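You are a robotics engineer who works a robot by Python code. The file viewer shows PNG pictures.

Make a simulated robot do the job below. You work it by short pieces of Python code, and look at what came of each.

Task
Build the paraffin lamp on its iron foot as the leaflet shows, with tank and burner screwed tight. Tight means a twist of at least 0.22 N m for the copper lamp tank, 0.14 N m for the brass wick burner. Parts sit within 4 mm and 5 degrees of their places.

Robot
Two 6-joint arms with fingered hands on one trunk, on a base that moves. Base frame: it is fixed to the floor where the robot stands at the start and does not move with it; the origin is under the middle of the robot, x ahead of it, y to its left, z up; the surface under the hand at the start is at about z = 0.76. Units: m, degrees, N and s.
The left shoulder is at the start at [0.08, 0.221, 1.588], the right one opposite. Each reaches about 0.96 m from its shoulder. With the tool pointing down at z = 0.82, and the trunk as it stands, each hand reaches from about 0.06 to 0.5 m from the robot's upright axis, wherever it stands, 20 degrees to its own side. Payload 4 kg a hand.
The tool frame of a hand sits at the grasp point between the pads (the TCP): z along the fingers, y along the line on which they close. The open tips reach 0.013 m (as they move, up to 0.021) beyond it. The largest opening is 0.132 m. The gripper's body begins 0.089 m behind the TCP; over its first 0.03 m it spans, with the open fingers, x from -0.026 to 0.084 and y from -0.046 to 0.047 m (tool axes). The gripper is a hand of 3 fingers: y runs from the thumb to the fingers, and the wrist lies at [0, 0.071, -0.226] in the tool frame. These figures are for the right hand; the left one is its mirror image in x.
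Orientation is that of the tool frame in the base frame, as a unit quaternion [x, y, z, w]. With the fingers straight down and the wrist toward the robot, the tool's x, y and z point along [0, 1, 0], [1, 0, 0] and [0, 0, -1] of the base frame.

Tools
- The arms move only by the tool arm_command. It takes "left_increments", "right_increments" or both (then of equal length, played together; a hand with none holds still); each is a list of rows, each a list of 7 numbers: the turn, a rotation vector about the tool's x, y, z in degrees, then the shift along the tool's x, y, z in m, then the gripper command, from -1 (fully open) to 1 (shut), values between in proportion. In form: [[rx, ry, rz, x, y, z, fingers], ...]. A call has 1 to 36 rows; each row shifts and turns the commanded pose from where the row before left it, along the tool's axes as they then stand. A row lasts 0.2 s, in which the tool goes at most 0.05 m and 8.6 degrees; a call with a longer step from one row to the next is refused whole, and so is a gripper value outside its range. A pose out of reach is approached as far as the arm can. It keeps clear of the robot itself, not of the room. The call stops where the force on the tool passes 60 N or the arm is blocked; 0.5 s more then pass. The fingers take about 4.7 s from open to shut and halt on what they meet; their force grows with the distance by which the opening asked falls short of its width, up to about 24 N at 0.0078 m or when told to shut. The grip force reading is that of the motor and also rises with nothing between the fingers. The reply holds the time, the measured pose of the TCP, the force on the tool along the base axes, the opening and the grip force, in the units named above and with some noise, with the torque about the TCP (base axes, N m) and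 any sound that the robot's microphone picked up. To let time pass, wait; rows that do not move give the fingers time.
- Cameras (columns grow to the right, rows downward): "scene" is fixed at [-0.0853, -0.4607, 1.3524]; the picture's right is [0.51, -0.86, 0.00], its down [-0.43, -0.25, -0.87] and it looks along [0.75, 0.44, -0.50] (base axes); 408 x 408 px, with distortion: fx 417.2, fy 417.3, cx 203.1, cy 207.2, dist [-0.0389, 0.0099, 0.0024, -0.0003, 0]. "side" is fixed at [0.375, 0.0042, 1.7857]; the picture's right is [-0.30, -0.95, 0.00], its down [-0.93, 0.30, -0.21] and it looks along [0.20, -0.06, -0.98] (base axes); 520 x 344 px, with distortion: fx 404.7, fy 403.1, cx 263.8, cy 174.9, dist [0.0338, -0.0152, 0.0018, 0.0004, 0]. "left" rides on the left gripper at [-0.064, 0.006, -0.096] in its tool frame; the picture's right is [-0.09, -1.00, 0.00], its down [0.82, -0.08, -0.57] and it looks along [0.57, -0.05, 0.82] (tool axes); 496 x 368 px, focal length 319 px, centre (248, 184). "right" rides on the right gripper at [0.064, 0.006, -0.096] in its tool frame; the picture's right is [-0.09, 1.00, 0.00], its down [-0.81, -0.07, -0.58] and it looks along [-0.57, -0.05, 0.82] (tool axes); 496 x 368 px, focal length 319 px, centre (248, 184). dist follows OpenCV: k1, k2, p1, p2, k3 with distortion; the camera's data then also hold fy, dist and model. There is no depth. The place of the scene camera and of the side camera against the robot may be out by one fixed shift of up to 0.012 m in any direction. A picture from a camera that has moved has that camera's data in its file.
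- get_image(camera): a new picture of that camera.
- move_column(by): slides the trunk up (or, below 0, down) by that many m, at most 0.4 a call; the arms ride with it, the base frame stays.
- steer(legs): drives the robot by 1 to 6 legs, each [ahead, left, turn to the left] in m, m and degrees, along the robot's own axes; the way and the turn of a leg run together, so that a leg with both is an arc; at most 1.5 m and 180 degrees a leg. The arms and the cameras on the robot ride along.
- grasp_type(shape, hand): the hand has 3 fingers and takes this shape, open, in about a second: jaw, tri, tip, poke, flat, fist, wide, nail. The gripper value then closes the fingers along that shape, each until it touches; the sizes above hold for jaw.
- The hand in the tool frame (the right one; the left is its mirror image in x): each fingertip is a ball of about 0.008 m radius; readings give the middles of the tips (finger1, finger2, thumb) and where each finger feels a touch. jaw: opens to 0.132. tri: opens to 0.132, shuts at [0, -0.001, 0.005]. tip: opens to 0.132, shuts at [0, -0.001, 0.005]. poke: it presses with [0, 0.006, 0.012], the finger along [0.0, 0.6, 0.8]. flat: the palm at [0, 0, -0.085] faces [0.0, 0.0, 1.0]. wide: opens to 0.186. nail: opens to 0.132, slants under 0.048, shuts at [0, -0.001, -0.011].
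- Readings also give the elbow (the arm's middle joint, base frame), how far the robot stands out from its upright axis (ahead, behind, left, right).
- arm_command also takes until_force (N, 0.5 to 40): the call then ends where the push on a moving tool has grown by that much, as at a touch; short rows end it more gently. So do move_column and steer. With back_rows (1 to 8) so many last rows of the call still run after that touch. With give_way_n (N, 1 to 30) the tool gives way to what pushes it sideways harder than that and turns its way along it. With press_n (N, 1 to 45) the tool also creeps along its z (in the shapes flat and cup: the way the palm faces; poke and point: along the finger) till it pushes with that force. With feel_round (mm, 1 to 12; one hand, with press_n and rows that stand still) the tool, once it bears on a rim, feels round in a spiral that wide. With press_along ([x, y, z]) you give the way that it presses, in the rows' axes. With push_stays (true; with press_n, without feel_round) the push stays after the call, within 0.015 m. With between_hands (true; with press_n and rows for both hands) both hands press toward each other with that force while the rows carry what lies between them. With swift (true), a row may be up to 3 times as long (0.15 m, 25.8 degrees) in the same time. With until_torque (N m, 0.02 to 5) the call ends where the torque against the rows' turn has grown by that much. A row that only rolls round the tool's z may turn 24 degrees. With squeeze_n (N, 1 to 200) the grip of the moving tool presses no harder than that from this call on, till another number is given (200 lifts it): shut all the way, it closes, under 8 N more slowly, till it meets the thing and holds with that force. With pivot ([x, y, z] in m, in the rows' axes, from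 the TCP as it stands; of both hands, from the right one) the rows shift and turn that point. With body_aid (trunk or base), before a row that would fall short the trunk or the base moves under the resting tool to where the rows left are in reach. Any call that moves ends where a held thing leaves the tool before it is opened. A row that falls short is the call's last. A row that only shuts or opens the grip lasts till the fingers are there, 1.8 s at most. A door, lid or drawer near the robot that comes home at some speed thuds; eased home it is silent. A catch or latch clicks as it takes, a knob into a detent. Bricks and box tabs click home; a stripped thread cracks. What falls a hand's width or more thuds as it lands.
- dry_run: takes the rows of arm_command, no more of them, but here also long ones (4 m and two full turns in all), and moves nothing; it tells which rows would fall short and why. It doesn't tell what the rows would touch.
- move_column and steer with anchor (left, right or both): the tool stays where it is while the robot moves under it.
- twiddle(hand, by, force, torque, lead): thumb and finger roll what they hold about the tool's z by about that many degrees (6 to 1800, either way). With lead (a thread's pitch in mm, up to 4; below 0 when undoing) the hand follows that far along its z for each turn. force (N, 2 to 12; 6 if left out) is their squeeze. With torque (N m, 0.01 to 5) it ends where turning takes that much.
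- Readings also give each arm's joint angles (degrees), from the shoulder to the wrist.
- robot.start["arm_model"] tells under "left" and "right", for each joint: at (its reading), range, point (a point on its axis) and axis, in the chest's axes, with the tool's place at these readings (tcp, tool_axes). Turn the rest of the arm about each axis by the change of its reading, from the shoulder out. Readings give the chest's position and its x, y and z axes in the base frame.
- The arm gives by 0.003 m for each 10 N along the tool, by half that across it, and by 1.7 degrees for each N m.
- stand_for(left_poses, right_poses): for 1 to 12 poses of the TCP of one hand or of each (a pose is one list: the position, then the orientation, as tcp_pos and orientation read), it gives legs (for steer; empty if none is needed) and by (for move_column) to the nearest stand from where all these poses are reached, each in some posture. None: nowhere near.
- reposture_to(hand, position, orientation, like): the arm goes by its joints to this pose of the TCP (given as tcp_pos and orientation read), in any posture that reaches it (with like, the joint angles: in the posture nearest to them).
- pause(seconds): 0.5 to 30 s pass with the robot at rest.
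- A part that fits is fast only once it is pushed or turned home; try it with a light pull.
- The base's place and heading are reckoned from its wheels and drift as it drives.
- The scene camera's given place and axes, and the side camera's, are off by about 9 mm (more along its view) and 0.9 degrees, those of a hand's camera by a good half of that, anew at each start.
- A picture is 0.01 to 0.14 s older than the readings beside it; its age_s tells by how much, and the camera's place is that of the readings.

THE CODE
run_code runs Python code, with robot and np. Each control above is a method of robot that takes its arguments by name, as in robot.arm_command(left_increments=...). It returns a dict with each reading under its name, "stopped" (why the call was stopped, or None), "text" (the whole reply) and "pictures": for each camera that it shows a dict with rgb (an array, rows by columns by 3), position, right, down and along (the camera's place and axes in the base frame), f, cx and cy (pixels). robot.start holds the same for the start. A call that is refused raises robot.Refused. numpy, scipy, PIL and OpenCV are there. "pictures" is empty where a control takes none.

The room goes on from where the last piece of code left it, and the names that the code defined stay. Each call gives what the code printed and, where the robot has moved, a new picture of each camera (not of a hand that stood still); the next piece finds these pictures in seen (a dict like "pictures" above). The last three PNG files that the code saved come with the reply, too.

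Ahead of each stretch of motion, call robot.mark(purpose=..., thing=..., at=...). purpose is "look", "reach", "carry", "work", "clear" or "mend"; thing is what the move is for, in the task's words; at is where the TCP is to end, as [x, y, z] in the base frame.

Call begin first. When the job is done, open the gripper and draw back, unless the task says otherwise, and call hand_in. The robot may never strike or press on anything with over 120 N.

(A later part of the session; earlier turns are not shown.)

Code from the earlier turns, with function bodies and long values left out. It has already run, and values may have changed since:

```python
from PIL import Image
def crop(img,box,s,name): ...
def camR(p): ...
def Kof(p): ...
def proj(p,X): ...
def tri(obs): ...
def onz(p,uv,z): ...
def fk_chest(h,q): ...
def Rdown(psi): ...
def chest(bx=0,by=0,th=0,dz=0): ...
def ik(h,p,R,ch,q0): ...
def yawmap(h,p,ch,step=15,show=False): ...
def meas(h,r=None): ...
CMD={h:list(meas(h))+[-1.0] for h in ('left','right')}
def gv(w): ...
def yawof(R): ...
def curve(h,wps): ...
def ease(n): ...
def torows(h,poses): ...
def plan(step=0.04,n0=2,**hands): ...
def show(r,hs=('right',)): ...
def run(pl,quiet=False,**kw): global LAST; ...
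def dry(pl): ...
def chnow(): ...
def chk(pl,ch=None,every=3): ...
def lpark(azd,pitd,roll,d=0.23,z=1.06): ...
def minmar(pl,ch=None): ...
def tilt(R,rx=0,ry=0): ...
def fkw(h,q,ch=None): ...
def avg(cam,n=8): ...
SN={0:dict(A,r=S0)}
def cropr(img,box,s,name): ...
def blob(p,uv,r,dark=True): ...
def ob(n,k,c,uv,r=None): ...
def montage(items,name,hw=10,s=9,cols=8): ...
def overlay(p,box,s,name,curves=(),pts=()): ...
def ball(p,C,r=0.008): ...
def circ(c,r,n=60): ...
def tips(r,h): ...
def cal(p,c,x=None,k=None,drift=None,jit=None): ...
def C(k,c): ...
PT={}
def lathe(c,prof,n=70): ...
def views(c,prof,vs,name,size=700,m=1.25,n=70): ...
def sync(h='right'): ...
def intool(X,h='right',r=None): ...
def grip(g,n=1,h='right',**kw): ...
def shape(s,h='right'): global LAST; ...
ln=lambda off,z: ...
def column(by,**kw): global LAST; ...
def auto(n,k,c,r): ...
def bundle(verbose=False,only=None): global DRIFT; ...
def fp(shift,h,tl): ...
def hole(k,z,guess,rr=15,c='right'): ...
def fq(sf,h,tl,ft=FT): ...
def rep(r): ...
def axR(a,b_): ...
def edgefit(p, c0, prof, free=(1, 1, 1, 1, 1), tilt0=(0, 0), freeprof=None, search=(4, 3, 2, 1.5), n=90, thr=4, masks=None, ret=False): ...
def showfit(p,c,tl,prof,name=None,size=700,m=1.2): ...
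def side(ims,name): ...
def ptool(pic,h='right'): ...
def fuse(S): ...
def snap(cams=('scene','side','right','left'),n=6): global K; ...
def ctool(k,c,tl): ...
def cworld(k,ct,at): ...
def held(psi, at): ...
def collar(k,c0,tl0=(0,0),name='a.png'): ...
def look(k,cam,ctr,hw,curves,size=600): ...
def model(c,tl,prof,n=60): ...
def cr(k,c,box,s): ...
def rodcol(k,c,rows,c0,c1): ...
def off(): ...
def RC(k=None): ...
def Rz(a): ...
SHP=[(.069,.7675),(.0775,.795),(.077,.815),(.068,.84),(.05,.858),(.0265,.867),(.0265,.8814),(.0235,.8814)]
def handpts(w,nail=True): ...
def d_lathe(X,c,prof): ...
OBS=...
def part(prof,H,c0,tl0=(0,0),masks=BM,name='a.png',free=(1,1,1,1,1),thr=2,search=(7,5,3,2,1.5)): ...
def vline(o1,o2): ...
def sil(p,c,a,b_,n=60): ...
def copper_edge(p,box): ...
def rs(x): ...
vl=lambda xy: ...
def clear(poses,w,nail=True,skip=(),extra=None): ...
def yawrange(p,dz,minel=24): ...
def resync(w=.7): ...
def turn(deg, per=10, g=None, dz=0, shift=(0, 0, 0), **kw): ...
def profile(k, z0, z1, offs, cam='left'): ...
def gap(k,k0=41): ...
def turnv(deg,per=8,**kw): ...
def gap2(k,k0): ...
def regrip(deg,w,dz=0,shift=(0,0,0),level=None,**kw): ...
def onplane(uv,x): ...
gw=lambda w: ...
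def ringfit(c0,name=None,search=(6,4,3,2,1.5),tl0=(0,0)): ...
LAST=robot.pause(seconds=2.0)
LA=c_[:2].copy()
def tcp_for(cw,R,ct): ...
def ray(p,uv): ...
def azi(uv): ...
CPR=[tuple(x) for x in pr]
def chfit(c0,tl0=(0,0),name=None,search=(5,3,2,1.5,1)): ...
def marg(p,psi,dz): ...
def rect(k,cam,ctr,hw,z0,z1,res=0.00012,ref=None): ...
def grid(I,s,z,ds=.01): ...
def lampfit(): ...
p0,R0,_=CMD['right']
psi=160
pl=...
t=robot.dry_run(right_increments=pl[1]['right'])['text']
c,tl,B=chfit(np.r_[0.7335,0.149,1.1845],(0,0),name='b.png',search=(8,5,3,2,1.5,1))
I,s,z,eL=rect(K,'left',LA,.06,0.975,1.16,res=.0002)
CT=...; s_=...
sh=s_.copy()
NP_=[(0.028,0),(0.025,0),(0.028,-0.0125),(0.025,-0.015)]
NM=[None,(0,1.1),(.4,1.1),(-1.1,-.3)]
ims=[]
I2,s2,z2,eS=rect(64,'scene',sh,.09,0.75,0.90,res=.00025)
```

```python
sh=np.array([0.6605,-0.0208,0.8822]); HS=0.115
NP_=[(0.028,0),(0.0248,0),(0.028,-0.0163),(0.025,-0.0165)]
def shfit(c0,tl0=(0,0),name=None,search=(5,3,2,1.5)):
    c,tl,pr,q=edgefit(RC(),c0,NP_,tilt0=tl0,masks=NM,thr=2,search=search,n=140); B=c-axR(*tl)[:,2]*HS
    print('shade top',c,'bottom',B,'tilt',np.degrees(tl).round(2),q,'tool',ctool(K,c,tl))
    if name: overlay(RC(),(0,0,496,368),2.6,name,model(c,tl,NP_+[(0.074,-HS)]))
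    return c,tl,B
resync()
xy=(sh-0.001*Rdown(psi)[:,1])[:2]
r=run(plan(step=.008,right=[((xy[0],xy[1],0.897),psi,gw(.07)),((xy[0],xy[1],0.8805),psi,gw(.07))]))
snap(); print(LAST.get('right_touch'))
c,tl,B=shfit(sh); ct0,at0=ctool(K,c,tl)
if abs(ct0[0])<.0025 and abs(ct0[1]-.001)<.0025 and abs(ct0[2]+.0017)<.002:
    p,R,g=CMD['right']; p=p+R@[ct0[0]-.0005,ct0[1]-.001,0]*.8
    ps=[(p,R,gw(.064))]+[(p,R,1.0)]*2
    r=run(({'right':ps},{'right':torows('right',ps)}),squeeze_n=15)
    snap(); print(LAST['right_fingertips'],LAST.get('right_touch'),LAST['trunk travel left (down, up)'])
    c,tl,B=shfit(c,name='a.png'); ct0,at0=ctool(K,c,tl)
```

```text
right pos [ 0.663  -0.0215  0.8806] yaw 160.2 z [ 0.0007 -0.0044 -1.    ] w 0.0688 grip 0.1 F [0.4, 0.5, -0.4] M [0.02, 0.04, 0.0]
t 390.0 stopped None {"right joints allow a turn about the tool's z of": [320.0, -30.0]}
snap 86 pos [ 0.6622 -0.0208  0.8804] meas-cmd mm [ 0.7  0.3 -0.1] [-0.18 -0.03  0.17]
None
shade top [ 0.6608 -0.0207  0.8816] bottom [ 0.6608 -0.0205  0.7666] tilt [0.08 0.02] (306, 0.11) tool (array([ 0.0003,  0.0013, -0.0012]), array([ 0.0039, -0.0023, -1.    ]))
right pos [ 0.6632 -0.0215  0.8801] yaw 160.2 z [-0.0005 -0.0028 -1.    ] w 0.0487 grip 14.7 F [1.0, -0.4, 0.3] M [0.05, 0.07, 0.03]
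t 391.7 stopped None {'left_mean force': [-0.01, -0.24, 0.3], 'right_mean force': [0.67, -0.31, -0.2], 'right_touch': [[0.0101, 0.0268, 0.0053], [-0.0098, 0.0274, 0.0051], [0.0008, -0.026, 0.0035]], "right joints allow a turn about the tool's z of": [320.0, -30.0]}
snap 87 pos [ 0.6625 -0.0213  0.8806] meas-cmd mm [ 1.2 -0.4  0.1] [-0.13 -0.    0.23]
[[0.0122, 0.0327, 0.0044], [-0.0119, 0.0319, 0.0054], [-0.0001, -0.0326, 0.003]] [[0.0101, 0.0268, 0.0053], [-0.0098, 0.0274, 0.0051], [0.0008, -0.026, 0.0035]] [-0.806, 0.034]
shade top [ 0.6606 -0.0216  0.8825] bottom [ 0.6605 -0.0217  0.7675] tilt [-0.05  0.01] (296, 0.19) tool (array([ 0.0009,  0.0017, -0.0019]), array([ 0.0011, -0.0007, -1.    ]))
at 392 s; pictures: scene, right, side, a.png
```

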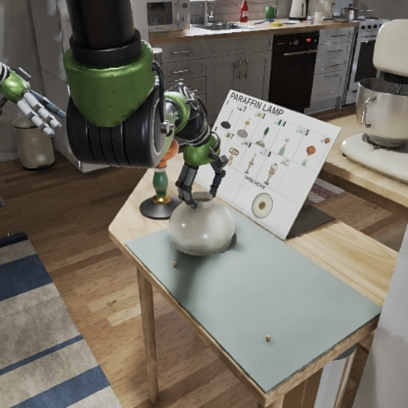

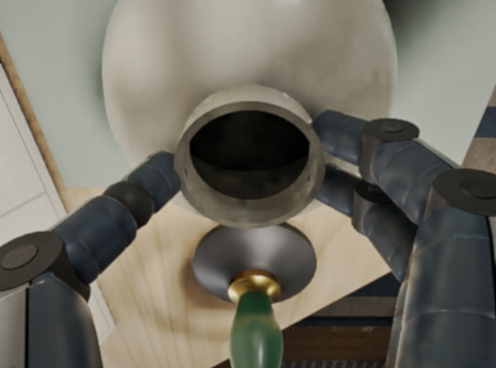

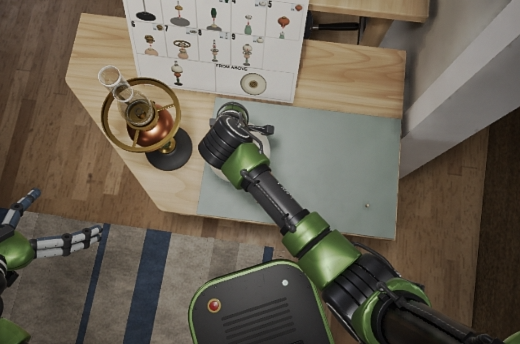

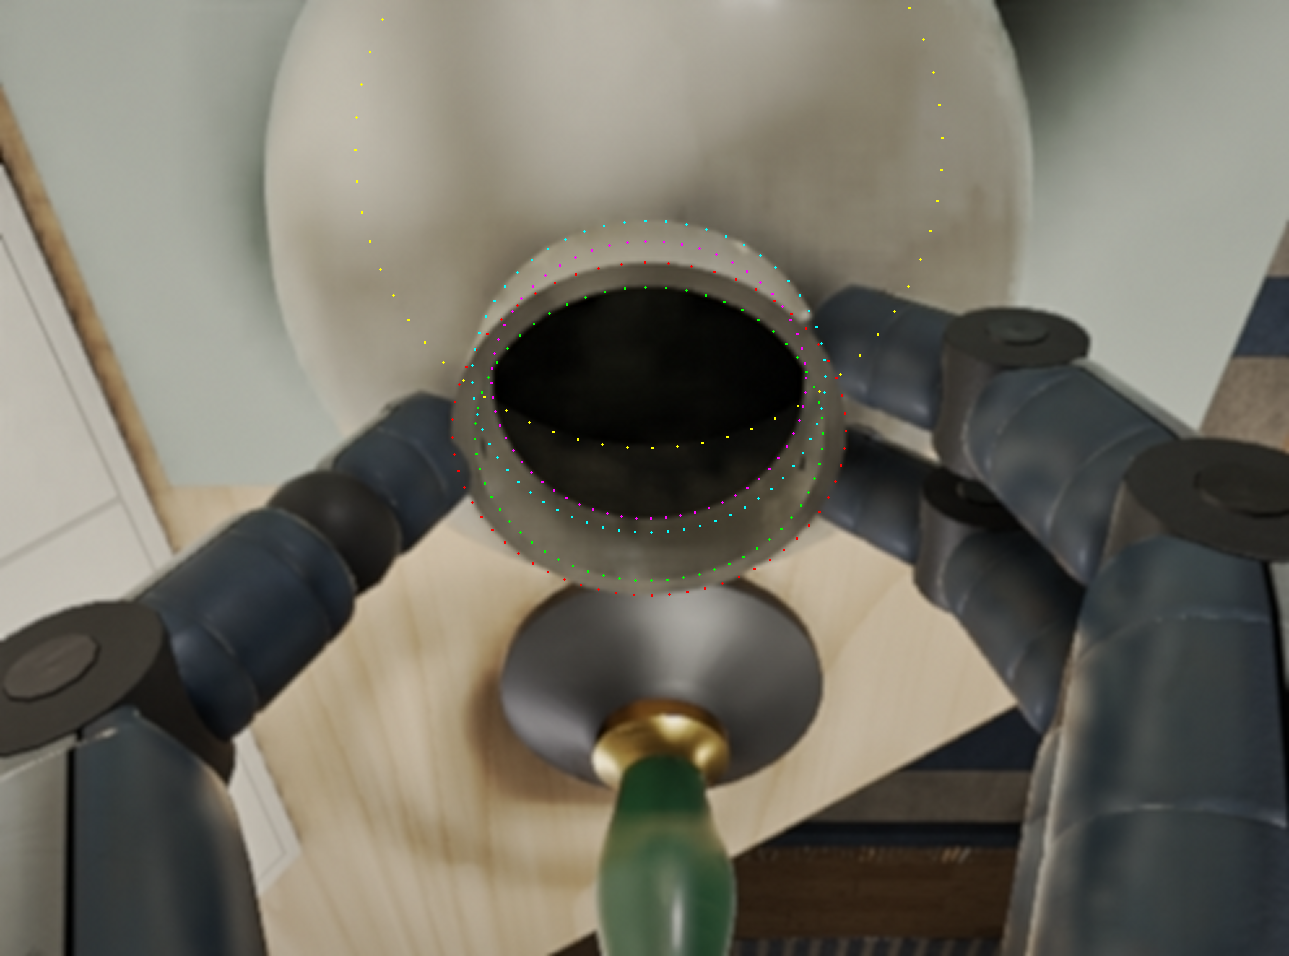

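```python
robot.mark(purpose='carry',thing='white lamp shade',at=[0.735,0.149,1.121])
r=column(0.03)
snap(); print(LAST['right_fingertips'],LAST.get('right_touch'),LAST['trunk travel left (down, up)'])
c,tl,B=shfit(*cworld(K,ct0,at0),name='b.png'); ct1,at1=ctool(K,c,tl); bt=ct1-at1*HS
resync()
SP=[(0,.076),(.015,.079),(.035,.080),(.055,.077),(.073,.069),(.09,.05)]
ex=np.array([np.r_[bt+at1*h+[r_*np.cos(a),r_*np.sin(a),0],.001] for h,r_ in SP for a in np.linspace(0,6.28,48)])
psi=170; Rr=held(psi,at1)
wps=[((0.675,-0.035,0.90),held(162,at1)),((0.715,-0.035,1.05),held(165,at1)),((0.755,-0.005,1.17),held(168,at1)),((0.752,0.05,1.208),Rr),((CT[0]+.001,CT[1]-0.003,1.208),Rr),((CT[0],CT[1],1.17),Rr),((CT[0],CT[1],1.115),Rr)]
pl=plan(step=.028,right=[(tcp_for(w,R,bt),R,1.0) for w,R in wps]); print(minmar(pl),clear(pl[0]['right'],.05,nail=False,extra=ex,skip=('shade',)))
for p,R,g in pl[0]['right']: print((p+R@bt).round(3),marg(p,R,0),clear([(p,R)],.05,nail=False,extra=ex,skip=('shade',)))
print(robot.dry_run(right_increments=pl[1]['right'])['text'])
```

```text
right pos [ 0.6614 -0.0228  0.9106] yaw 160.2 z [ 0.0007 -0.0044 -1.    ] w 0.0487 grip 14.6 F [-0.5, 0.5, -3.8] M [0.0, 0.01, 0.0]
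left pos [0.5736 0.3276 1.0586] yaw -139.1 z [ 0.4142 -0.573  -0.7072] w 0.1319 grip 0.2 F [0.3, 0.3, -1.1] M [0.0, 0.04, -0.04]
t 392.7 stopped None {'right_touch': [[0.0096, 0.0272, 0.0046], [-0.0102, 0.0268, 0.0049], [0.0011, -0.0263, 0.0037]]}
[0.1385, 0.0599, 1.5857]
snap 88 pos [ 0.6612 -0.0224  0.9103] meas-cmd mm [-0.  -1.4 -0.2] [-0.22 -0.07  0.2 ]
[[0.0122, 0.0327, 0.0044], [-0.0119, 0.0319, 0.0054], [-0.0001, -0.0326, 0.003]] [[0.0096, 0.0272, 0.0046], [-0.0102, 0.0268, 0.0049], [0.0011, -0.0263, 0.0037]] [-0.836, 0.004]
shade top [ 0.6592 -0.0226  0.9119] bottom [ 0.6607 -0.0223  0.7969] tilt [ 0.11 -0.77] (301, 0.23) tool (array([ 0.0009,  0.0019, -0.0016]), array([ 0.0096,  0.0095, -0.9999]))
[('right', 32, np.float64(10.3), np.float64(0.0001), array([ -35.,   34.,    0.,   90.,  -28.,  -94., -145.]))] {'chim': 20, 'lamp': 58, 'ring': 28, 'leaflet': 94, 'wall': 335}
[ 0.661 -0.023  0.802] (44, 80) {'chim': 107, 'lamp': 58, 'ring': 59, 'leaflet': 94, 'wall': 344}
[ 0.663 -0.026  0.818] (42, 83) {'chim': 109, 'lamp': 69, 'ring': 66, 'leaflet': 99, 'wall': 341}
[ 0.665 -0.029  0.839] (39, 87) {'chim': 112, 'lamp': 78, 'ring': 77, 'leaflet': 106, 'wall': 338}
[ 0.668 -0.032  0.861] (36, 91) {'chim': 117, 'lamp': 71, 'ring': 83, 'leaflet': 113, 'wall': 336}
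[ 0.672 -0.034  0.882] (33, 94) {'chim': 111, 'lamp': 67, 'ring': 66, 'leaflet': 120, 'wall': 335}
[ 0.676 -0.035  0.905] (31, 96) {'chim': 102, 'lamp': 63, 'ring': 51, 'leaflet': 128, 'wall': 336}
[ 0.681 -0.035  0.928] (28, 99) {'chim': 92, 'lamp': 63, 'ring': 41, 'leaflet': 135, 'wall': 337}
[ 0.687 -0.035  0.951] (26, 101) {'chim': 87, 'lamp': 65, 'ring': 33, 'leaflet': 143, 'wall': 338}
[ 0.693 -0.035  0.975] (24, 103) {'chim': 82, 'lamp': 66, 'ring': 28, 'leaflet': 149, 'wall': 340}
[ 0.7   -0.035  0.999] (22, 105) {'chim': 77, 'lamp': 68, 'ring': 28, 'leaflet': 156, 'wall': 342}
[ 0.707 -0.035  1.022] (20, 106) {'chim': 75, 'lamp': 76, 'ring': 30, 'leaflet': 162, 'wall': 344}
[ 0.714 -0.035  1.045] (18, 107) {'chim': 76, 'lamp': 86, 'ring': 40, 'leaflet': 168, 'wall': 346}
[ 0.721 -0.034  1.068] (17, 107) {'chim': 78, 'lamp': 94, 'ring': 58, 'leaflet': 174, 'wall': 350}
[ 0.73  -0.031  1.092] (15, 107) {'chim': 80, 'lamp': 105, 'ring': 78, 'leaflet': 179, 'wall': 356}
[ 0.739 -0.026  1.115] (14, 106) {'chim': 77, 'lamp': 119, 'ring': 99, 'leaflet': 185, 'wall': 364}
[ 0.748 -0.019  1.137] (13, 106) {'chim': 71, 'lamp': 134, 'ring': 120, 'leaflet': 192, 'wall': 372}
[ 0.753 -0.012  1.157] (13, 105) {'chim': 64, 'lamp': 148, 'ring': 139, 'leaflet': 200, 'wall': 382}
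[ 0.755 -0.004  1.172] (12, 104) {'chim': 57, 'lamp': 160, 'ring': 155, 'leaflet': 209, 'wall': 390}
[0.755 0.009 1.187] (12, 104) {'chim': 47, 'lamp': 170, 'ring': 170, 'leaflet': 222, 'wall': 402}
[0.754 0.026 1.201] (11, 103) {'chim': 33, 'lamp': 177, 'ring': 183, 'leaflet': 235, 'wall': 418}
[0.752 0.045 1.208] (10, 102) {'chim': 23, 'lamp': 181, 'ring': 190, 'leaflet': 246, 'wall': 435}
[0.75  0.066 1.208] (10, 101) {'chim': 20, 'lamp': 180, 'ring': 190, 'leaflet': 256, 'wall': 454}
[0.746 0.093 1.208] (11, 99) {'chim': 21, 'lamp': 180, 'ring': 190, 'leaflet': 269, 'wall': 478}
[0.74  0.119 1.208] (11, 96) {'chim': 34, 'lamp': 183, 'ring': 190, 'leaflet': 283, 'wall': 502}
[0.736 0.139 1.208] (11, 95) {'chim': 51, 'lamp': 188, 'ring': 190, 'leaflet': 294, 'wall': 520}
[0.734 0.147 1.207] (11, 94) {'chim': 58, 'lamp': 190, 'ring': 189, 'leaflet': 298, 'wall': 527}
[0.734 0.149 1.192] (13, 94) {'chim': 56, 'lamp': 176, 'ring': 174, 'leaflet': 291, 'wall': 529}
[0.733 0.15  1.171] (15, 93) {'chim': 56, 'lamp': 156, 'ring': 153, 'leaflet': 281, 'wall': 529}
[0.733 0.15  1.153] (17, 92) {'chim': 56, 'lamp': 139, 'ring': 135, 'leaflet': 272, 'wall': 529}
[0.733 0.15  1.134] (19, 91) {'chim': 48, 'lamp': 122, 'ring': 116, 'leaflet': 263, 'wall': 529}
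[0.733 0.15  1.12 ] (21, 91) {'chim': 34, 'lamp': 109, 'ring': 102, 'leaflet': 256, 'wall': 529}
[0.733 0.15  1.115] (21, 90) {'chim': 29, 'lamp': 104, 'ring': 97, 'leaflet': 253, 'wall': 529}
every row is in reach
right fingertips at the last pose, as now bent (base frame): [[0.701, 0.143, 1.224], [0.707, 0.167, 1.224], [0.767, 0.144, 1.226]]
at 393 s; pictures: scene, right, left, side, b.png
```

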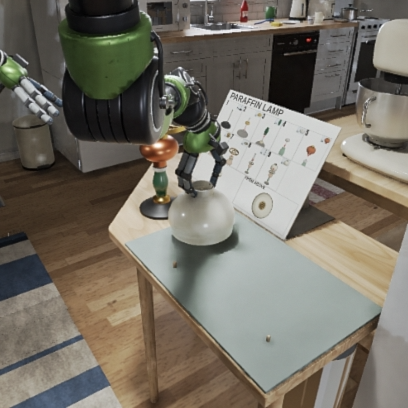

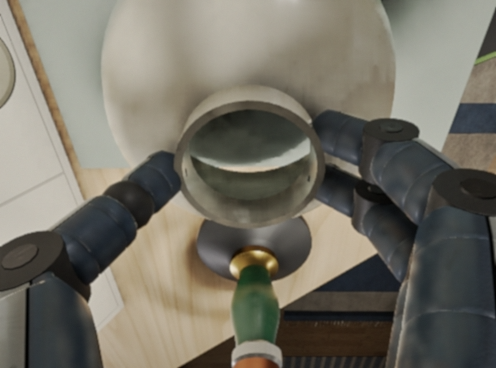

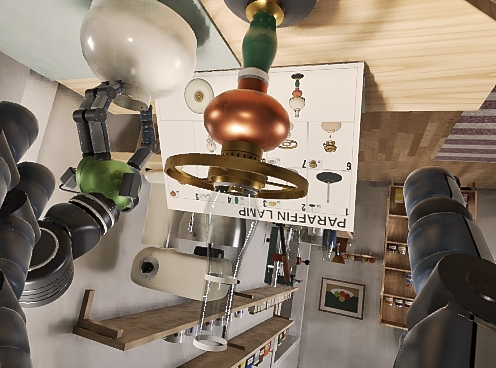

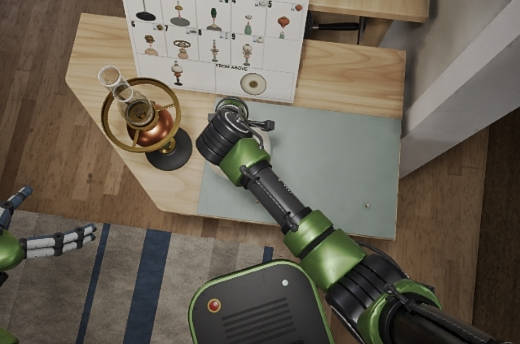

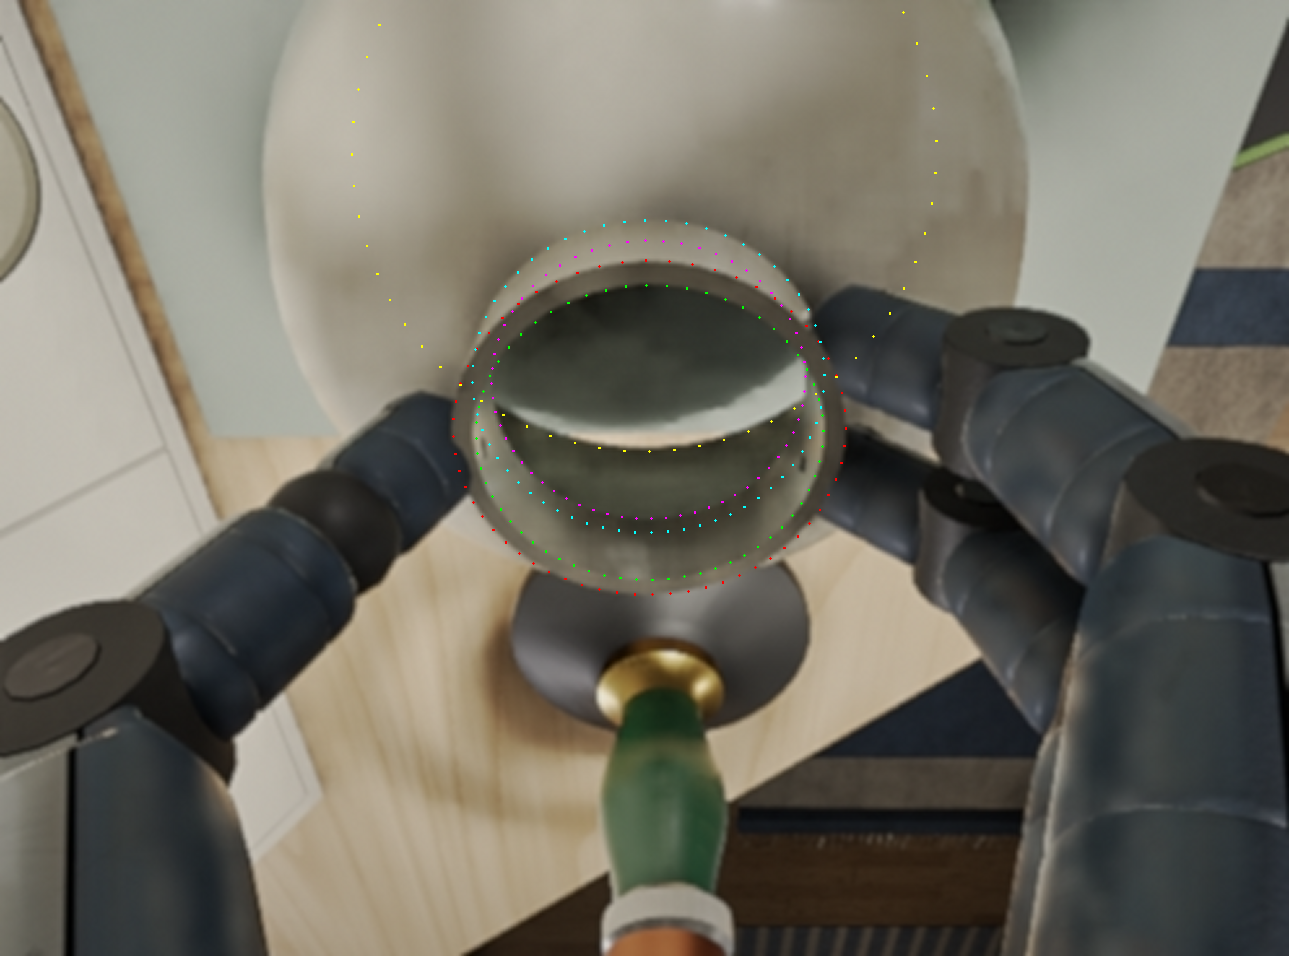

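```python
LAST=robot.pause(seconds=1.5); show(LAST)
snap(('right',)); c,tl,B=shfit(*cworld(K,ct1,at1)); ct2,at2=ctool(K,c,tl); print((ct2-ct1)*1e3,np.degrees(at2-at1))
wps=[((0.675,-0.038,0.90),held(162,at1)),((0.715,-0.038,1.05),held(165,at1)),((0.755,-0.008,1.178),held(168,at1)),((0.752,0.048,1.214),Rr),((CT[0]+.001,CT[1]-0.003,1.212),Rr),((CT[0],CT[1],1.17),Rr),((CT[0],CT[1],1.10),Rr)]
pl=plan(step=.027,right=[(tcp_for(w,R,bt),R,1.0) for w,R in wps]); print(minmar(pl),clear(pl[0]['right'][:-4],.05,nail=False,extra=ex,skip=('shade',)))
t=robot.dry_run(right_increments=pl[1]['right'])['text']; print(t)
if t.startswith('every') and abs(ct2-ct1).max()<.00015:
    r=run(pl); snap(); print(LAST['right_fingertips'],LAST.get('right_touch'))
    c,tl,B=shfit(*cworld(K,ct1,at1))
    cur=model(c,tl,NP_[:2])+model(CT,(0,0),CPR[:2])
    side([overlay(RC(),(124,40,372,288),3.6,None,cur),look(K,'left',np.r_[LA,1.11],0.16,[],900)],'c.png')
```

```text
right pos [ 0.6616 -0.0213  0.9096] yaw 160.2 z [ 0.0007 -0.0044 -1.    ] w 0.0487 grip 15.1 F [-0.2, 0.3, -3.9] M [0.03, 0.0, -0.01]
t 394.2 stopped None {'left_mean force': [-0.02, -0.17, 0.16], 'right_mean force': [0.04, 0.09, -3.47], 'right_touch': [[0.0104, 0.0266, 0.0047], [-0.0104, 0.0268, 0.0046], [0.0007, -0.0265, 0.004]]}
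snap 89 pos [ 0.6621 -0.0217  0.9099] meas-cmd mm [ 0.9  0.2 -0.5] [-0.07 -0.02  0.04]
shade top [ 0.66   -0.0219  0.9115] bottom [ 0.6615 -0.0216  0.7965] tilt [ 0.12 -0.73] (300, 0.24) tool (array([ 0.0009,  0.0018, -0.0016]), array([ 0.0096,  0.0088, -0.9999]))
[-0.0029 -0.0054  0.0014] [ 0.0037 -0.0427 -0.0004]
[('right', 34, np.float64(9.5), np.float64(0.0001), array([ -35.,   33.,    0.,   90.,  -27.,  -92., -144.]))] {'chim': 26, 'lamp': 58, 'ring': 31, 'leaflet': 94, 'wall': 332}
every row is in reach
right fingertips at the last pose, as now bent (base frame): [[0.701, 0.144, 1.209], [0.707, 0.167, 1.209], [0.767, 0.144, 1.211]]
right pos [0.7365 0.1503 1.2132] yaw 169.9 z [-0.013  -0.0031 -0.9999] w 0.0475 grip 15.0 F [-1.1, -0.5, -3.2] M [0.03, 0.0, 0.0]
t 401.4 stopped None {'right_touch': [[0.01, 0.0269, 0.0049], [-0.0099, 0.026, 0.005], [0.0015, -0.0257, 0.004]], "right joints allow a turn about the tool's z of": [50.0, -30.0]}
snap 90 pos [0.7363 0.1502 1.2143] meas-cmd mm [1.1 0.1 0.9] [ 0.34  0.14 -0.11]
[[0.0122, 0.0327, 0.0044], [-0.0119, 0.0319, 0.0054], [0.0005, -0.0326, 0.003]] [[0.01, 0.0269, 0.0049], [-0.0099, 0.026, 0.005], [0.0015, -0.0257, 0.004]]
shade top [0.7346 0.1493 1.2159] bottom [0.7329 0.1502 1.1009] tilt [0.45 0.84] (294, 0.2) tool (array([ 0.0012,  0.0016, -0.0016]), array([ 0.0092, -0.0029, -1.    ]))
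at 401 s; pictures: scene, right, side, c.png
```

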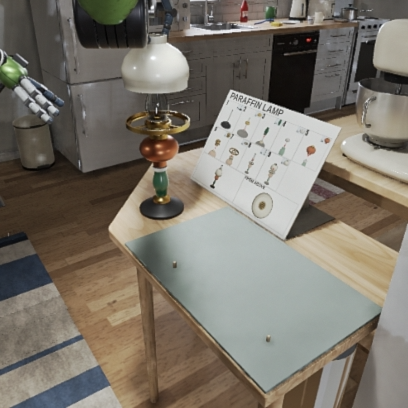

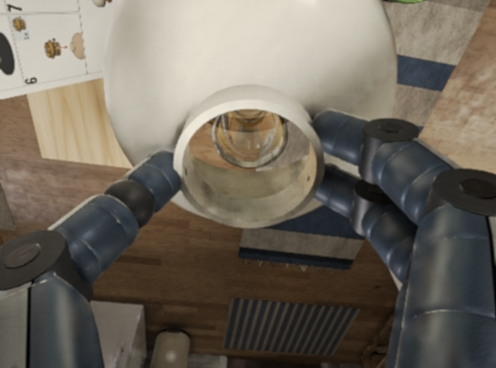

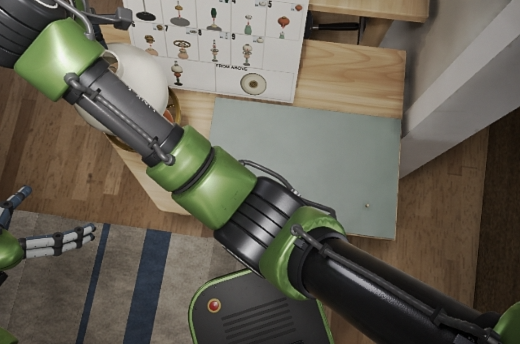

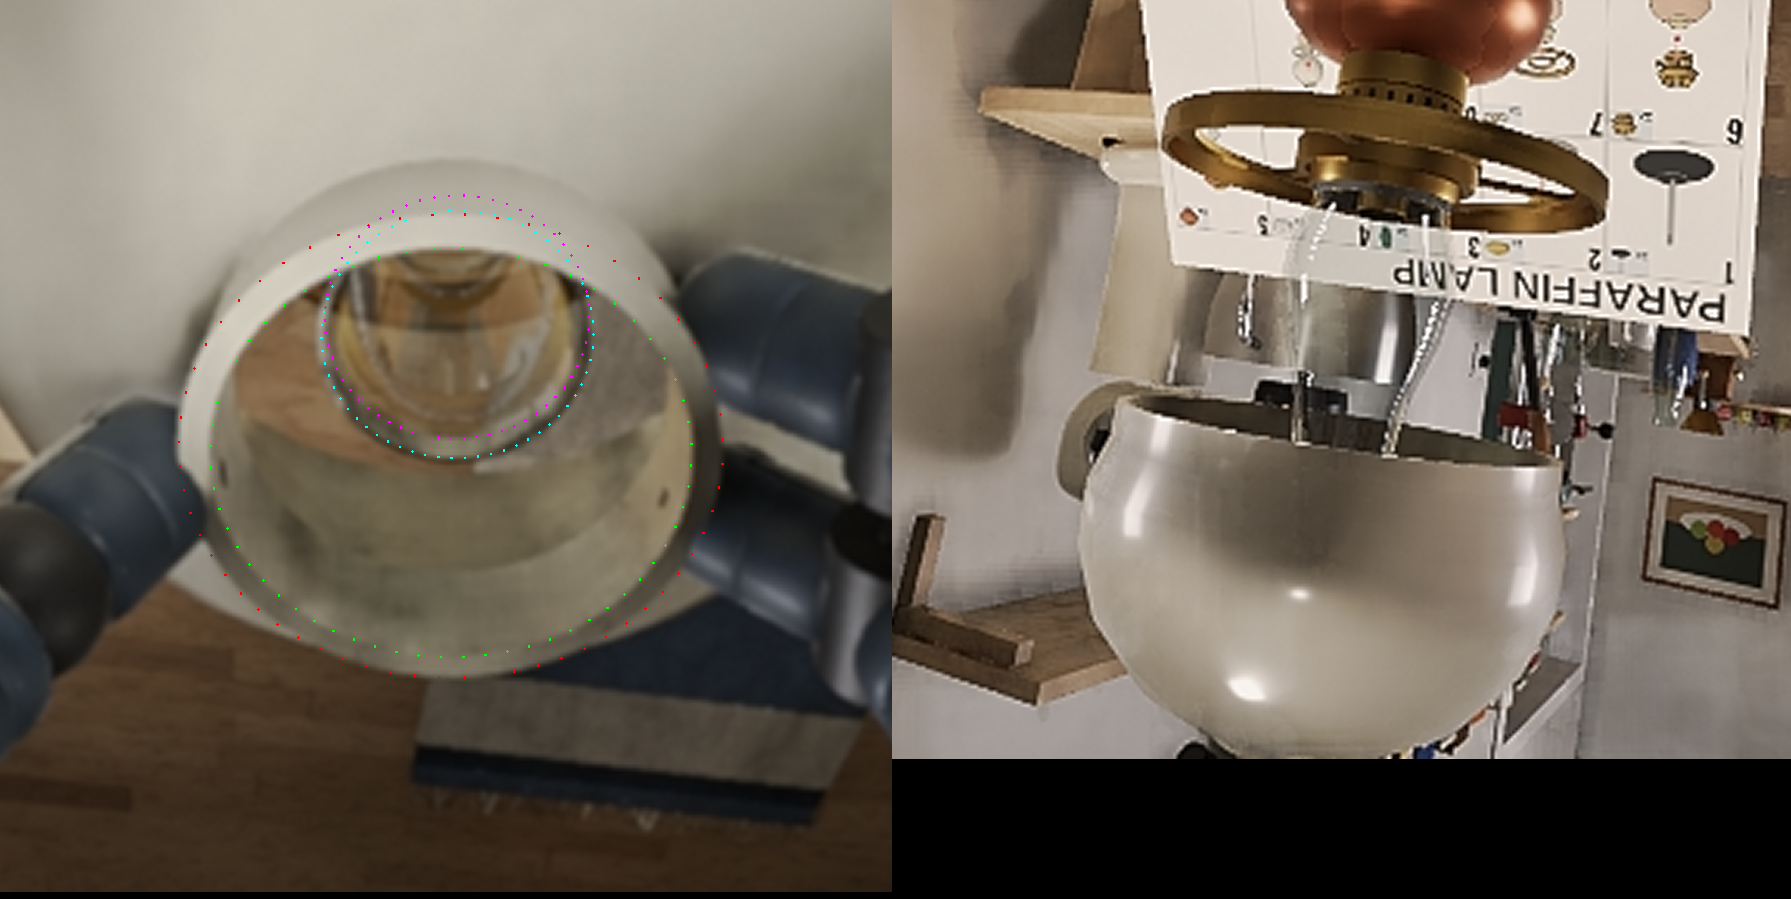

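```python
ct2,at2=ctool(K,c,tl); bt=ct2-at2*HS
I,s,z,eL=rect(K,'left',LA,.10,0.98,1.22,res=.00025); I2,s2,z2,eS=rect(K,'scene',LA,.10,0.98,1.22,res=.00025)
side([grid(I,s,z),grid(I2,s2,z2)],'a.png')
resync(); Rr=held(psi,at2)
tgt=np.array([0.7339,0.1495])
pl=plan(step=.012,right=[(tcp_for(np.r_[tgt,1.088],Rr,bt),Rr,1.0),(tcp_for(np.r_[tgt,1.023],Rr,bt),Rr,1.0)]); print(minmar(pl))
r=run(pl); snap(n=10); print(LAST['right_fingertips'],LAST.get('right_touch'))
c,tl,B=shfit(*cworld(K,ct2,at2),search=(3,2,1.5))
I,s,z,eL=rect(K,'left',LA,.10,0.98,1.08,res=.00012); I2,s2,z2,eS=rect(K,'scene',LA,.10,0.97,1.07,res=.00012)
a_,b_=grid(I,s,z),grid(I2,s2,z2); M=Image.new('RGB',(a_.width,a_.height+b_.height)); M.paste(a_,(0,0)); M.paste(b_,(0,a_.height)); M.save('b.png')
```

```text
[('right', 10, np.float64(22.8), np.float64(0.0001), array([ -35.,   28.,    0.,   84.,  -28.,  -82., -139.]))]
right pos [0.736  0.1506 1.137 ] yaw 169.9 z [ 0.0005 -0.01   -1.    ] w 0.0475 grip 14.6 F [0.0, -0.7, -2.8] M [-0.01, 0.0, -0.02]
t 403.9 stopped None {'right_touch': [[0.0095, 0.0275, 0.0054], [-0.0107, 0.0262, 0.0051], [0.0009, -0.0262, 0.0042]], "right joints allow a turn about the tool's z of": [70.0, -30.0]}
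snap 91 pos [0.736  0.1504 1.1369] meas-cmd mm [0.3 0.  0.5] [ 0.06  0.08 -0.15]
[[0.0122, 0.0327, 0.0044], [-0.0119, 0.0319, 0.0054], [0.0005, -0.0326, 0.003]] [[0.0095, 0.0275, 0.0054], [-0.0107, 0.0262, 0.0051], [0.0009, -0.0262, 0.0042]]
shade top [0.7342 0.1496 1.1385] bottom [0.734  0.1499 1.0235] tilt [0.17 0.14] (262, 0.2) tool (array([ 0.0011,  0.0016, -0.0015]), array([ 0.0109, -0.0043, -0.9999]))
at 404 s; pictures: scene, right, side, a.png, b.png
```

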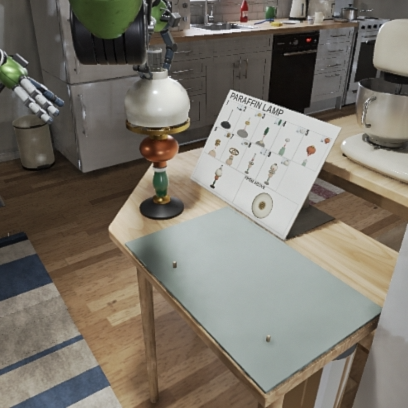

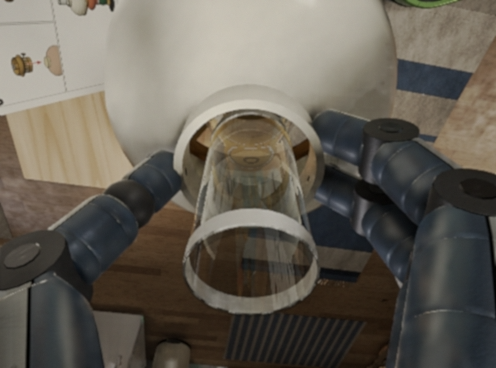

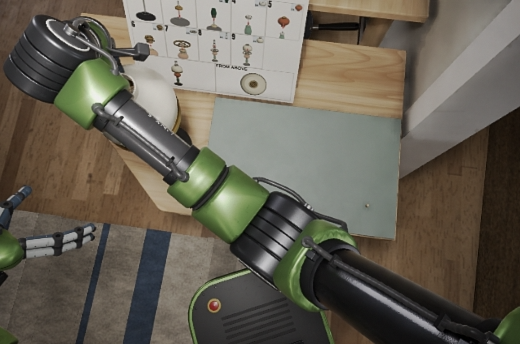

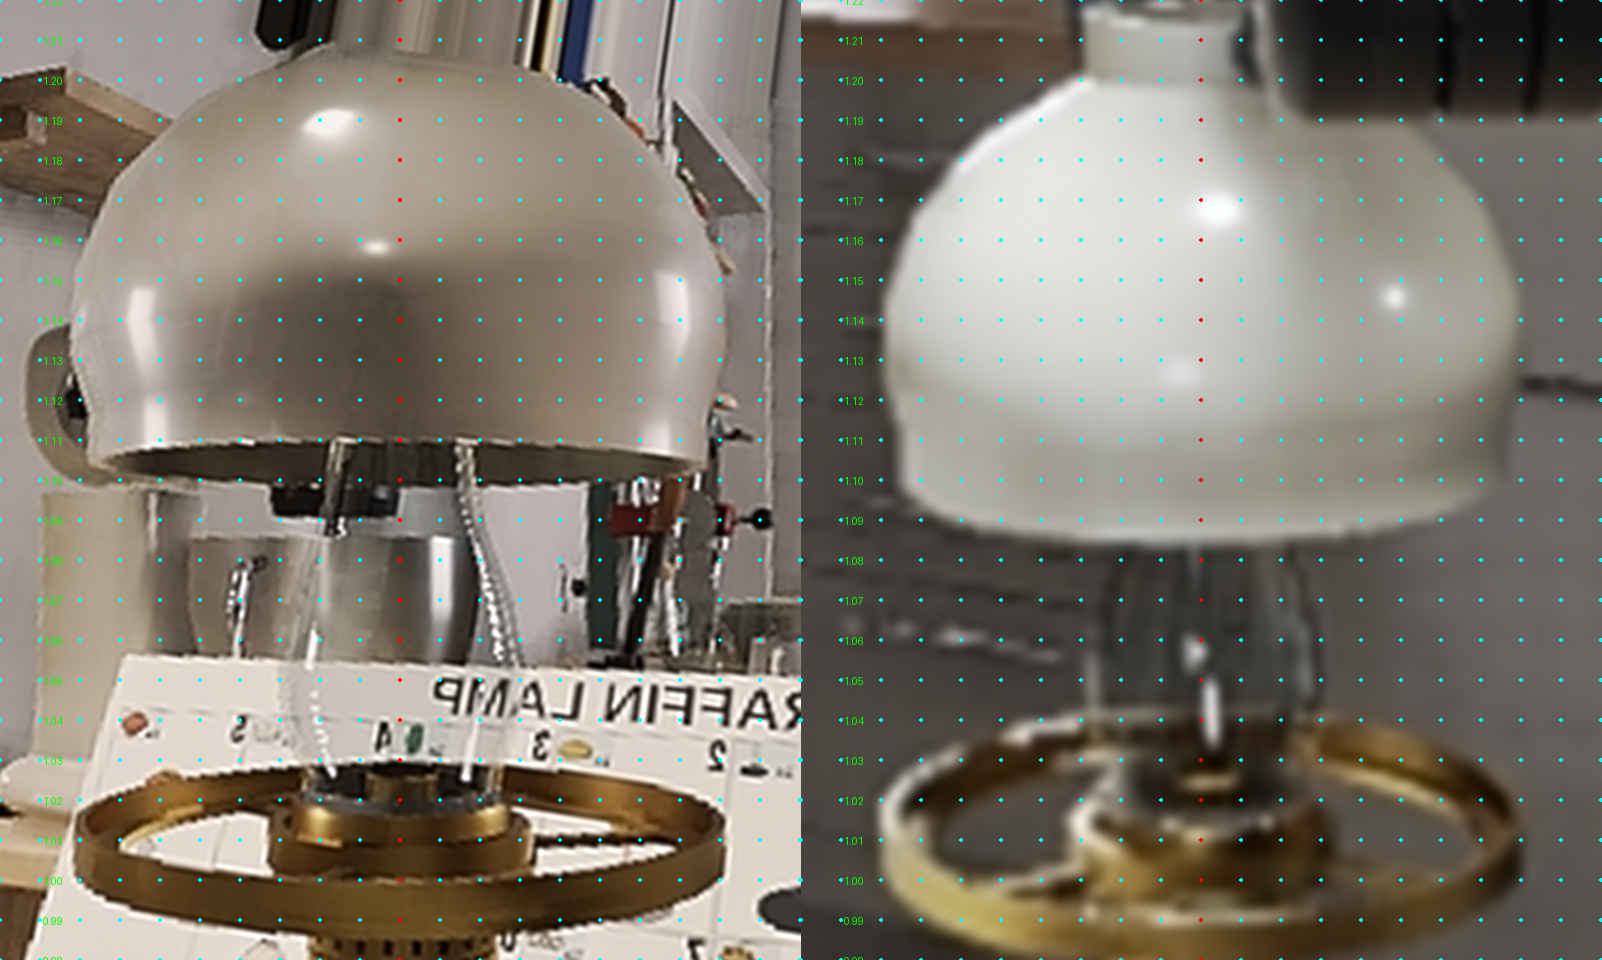

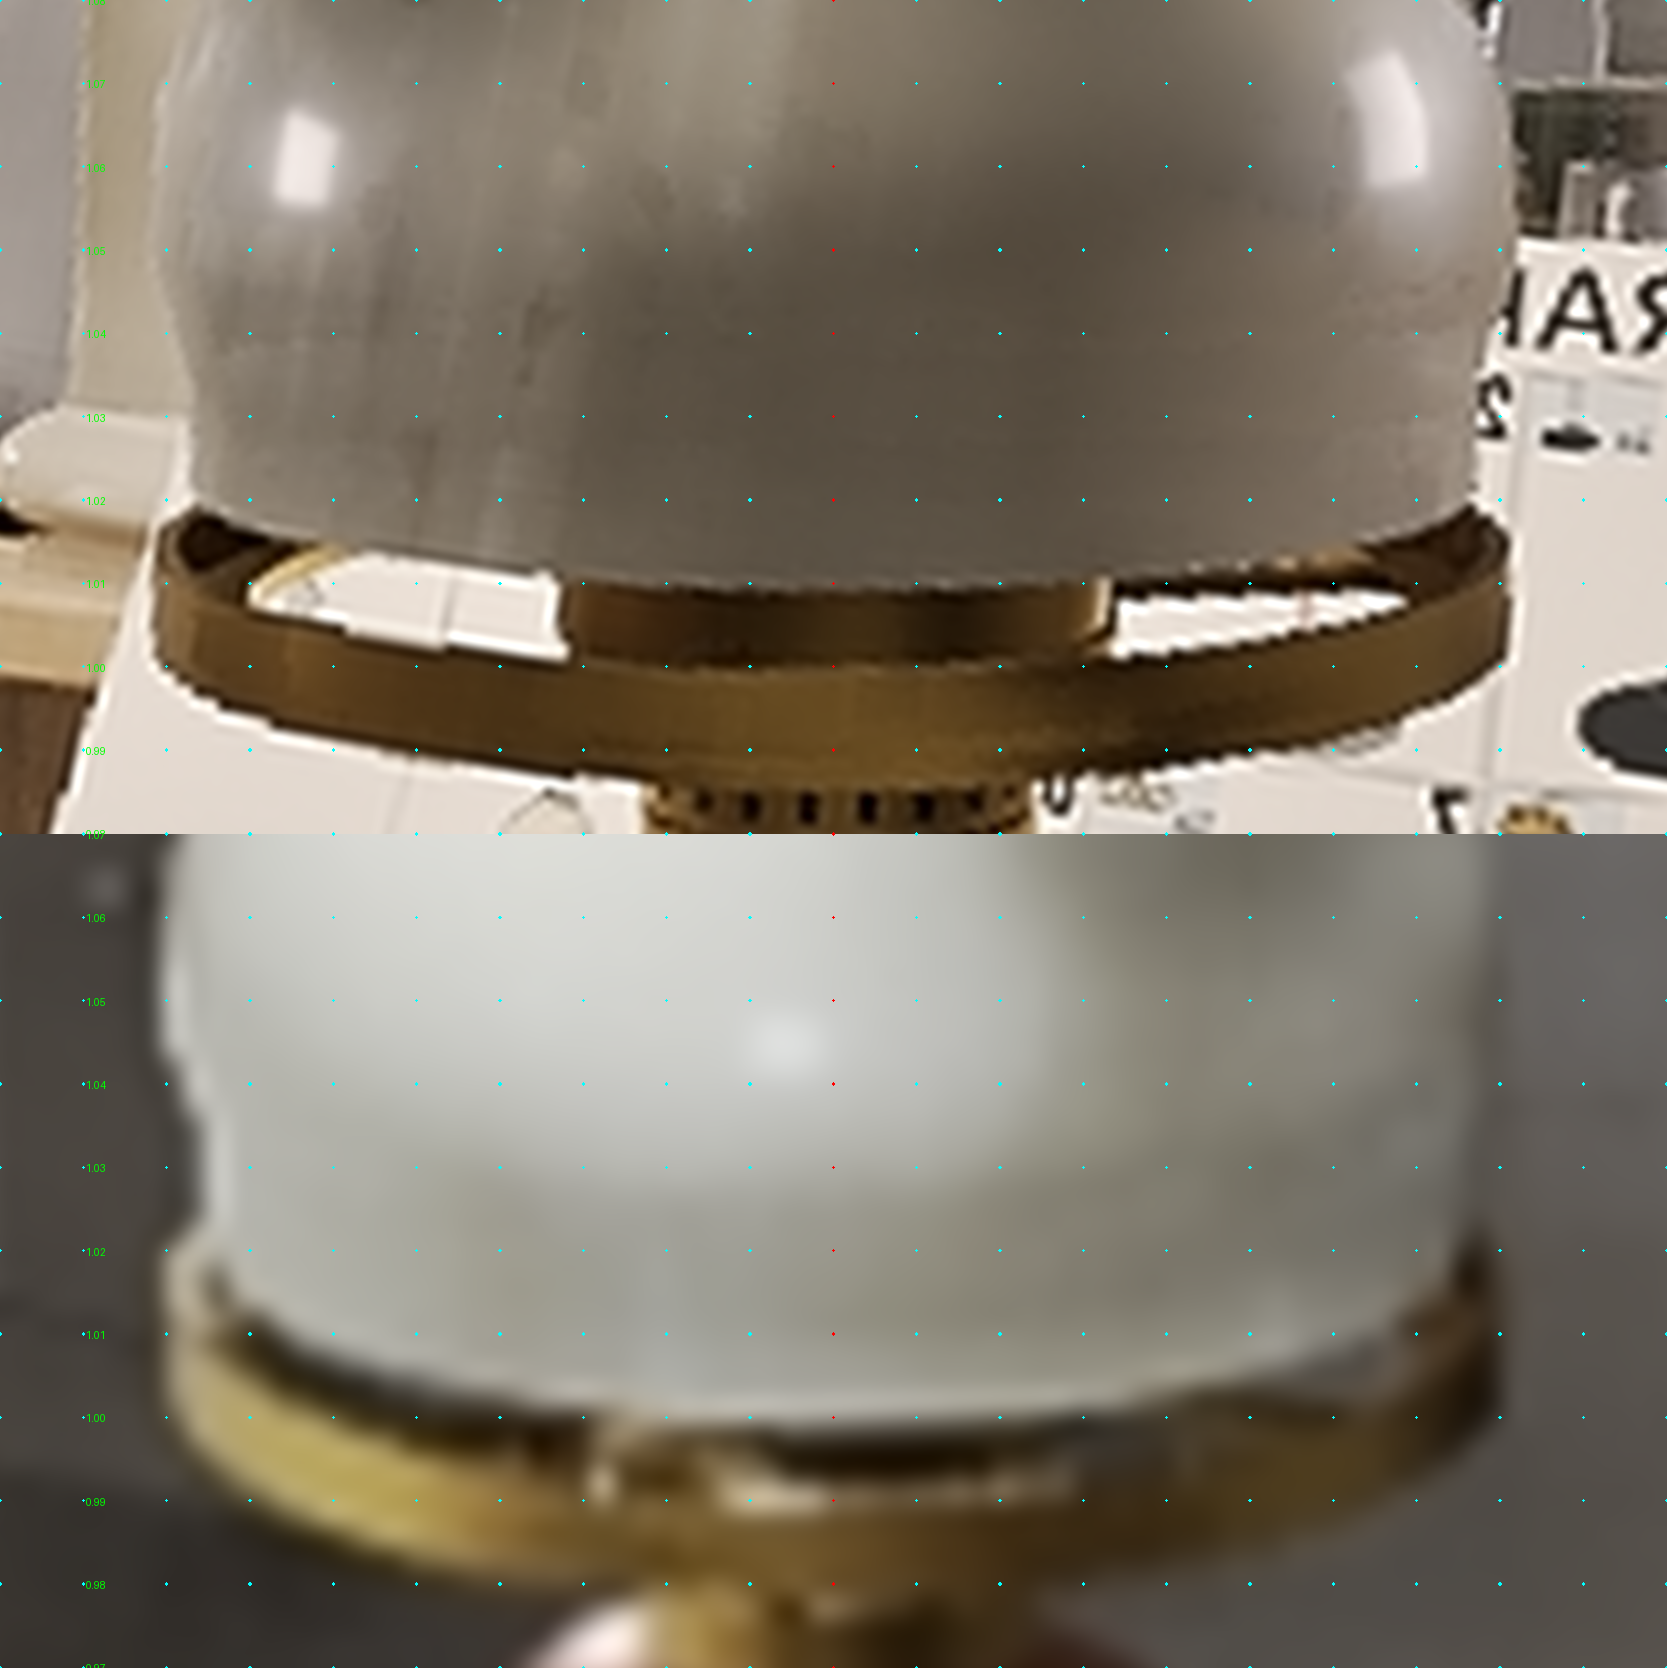

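```python
ct2,at2=ctool(K,c,tl)
p,R,_=CMD['right']; p2=p+[0.0,-0.0002,0]
ps=[(p2+[0,0,-z],R,1.0) for z in np.arange(0.002,0.0225,0.002)]
r=run(({'right':ps},{'right':torows('right',ps)}),until_force=3.5)
snap(n=10); print(LAST['right_fingertips'],LAST.get('right_touch'))
c,tl,B=shfit(*cworld(K,ct2,at2),search=(3,2,1.5))
I,s,z,eL=rect(K,'left',LA,.10,0.97,1.07,res=.00014); I2,s2,z2,eS=rect(K,'scene',LA,.10,0.96,1.06,res=.00014)
a_,b_=grid(I,s,z),grid(I2,s2,z2); M=Image.new('RGB',(a_.width,a_.height+b_.height)); M.paste(a_,(0,0)); M.paste(b_,(0,a_.height)); M.save('c.png')
```

```text
right pos [0.7365 0.1496 1.1211] yaw 169.9 z [ 0.0005 -0.01   -1.    ] w 0.0475 grip 14.8 F [-0.2, -0.1, -0.6] M [-0.01, -0.05, -0.04]
t 406.5 stopped stopped in row 11 (right hand): the force on the tool changed by as much as was asked; the commanded pose now lies on the row's line, as far along as the tool got {'right_touch': [[0.0094, 0.027, 0.0051], [-0.0108, 0.0277, 0.0053], [0.0009, -0.0264, 0.0037]], "right joints allow a turn about the tool's z of": [70.0, -30.0], 'stopped in row 11 (right hand)': "the force on the tool changed by as much as was asked; the commanded pose now lies on the row's line, as far along as the tool got"}
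snap 92 pos [0.7362 0.15   1.1217] meas-cmd mm [-0.3  0.4  0.6] [0.06 0.01 0.03]
[[0.0122, 0.0327, 0.0044], [-0.0119, 0.0319, 0.0054], [0.0005, -0.0326, 0.003]] [[0.0094, 0.027, 0.0051], [-0.0108, 0.0277, 0.0053], [0.0009, -0.0264, 0.0037]]
shade top [0.7344 0.1491 1.1234] bottom [0.7343 0.1492 1.0084] tilt [0.05 0.08] (262, 0.19) tool (array([ 0.0012,  0.0015, -0.0017]), array([ 0.0093, -0.0034, -1.    ]))
at 406 s; pictures: scene, right, side, c.png
```

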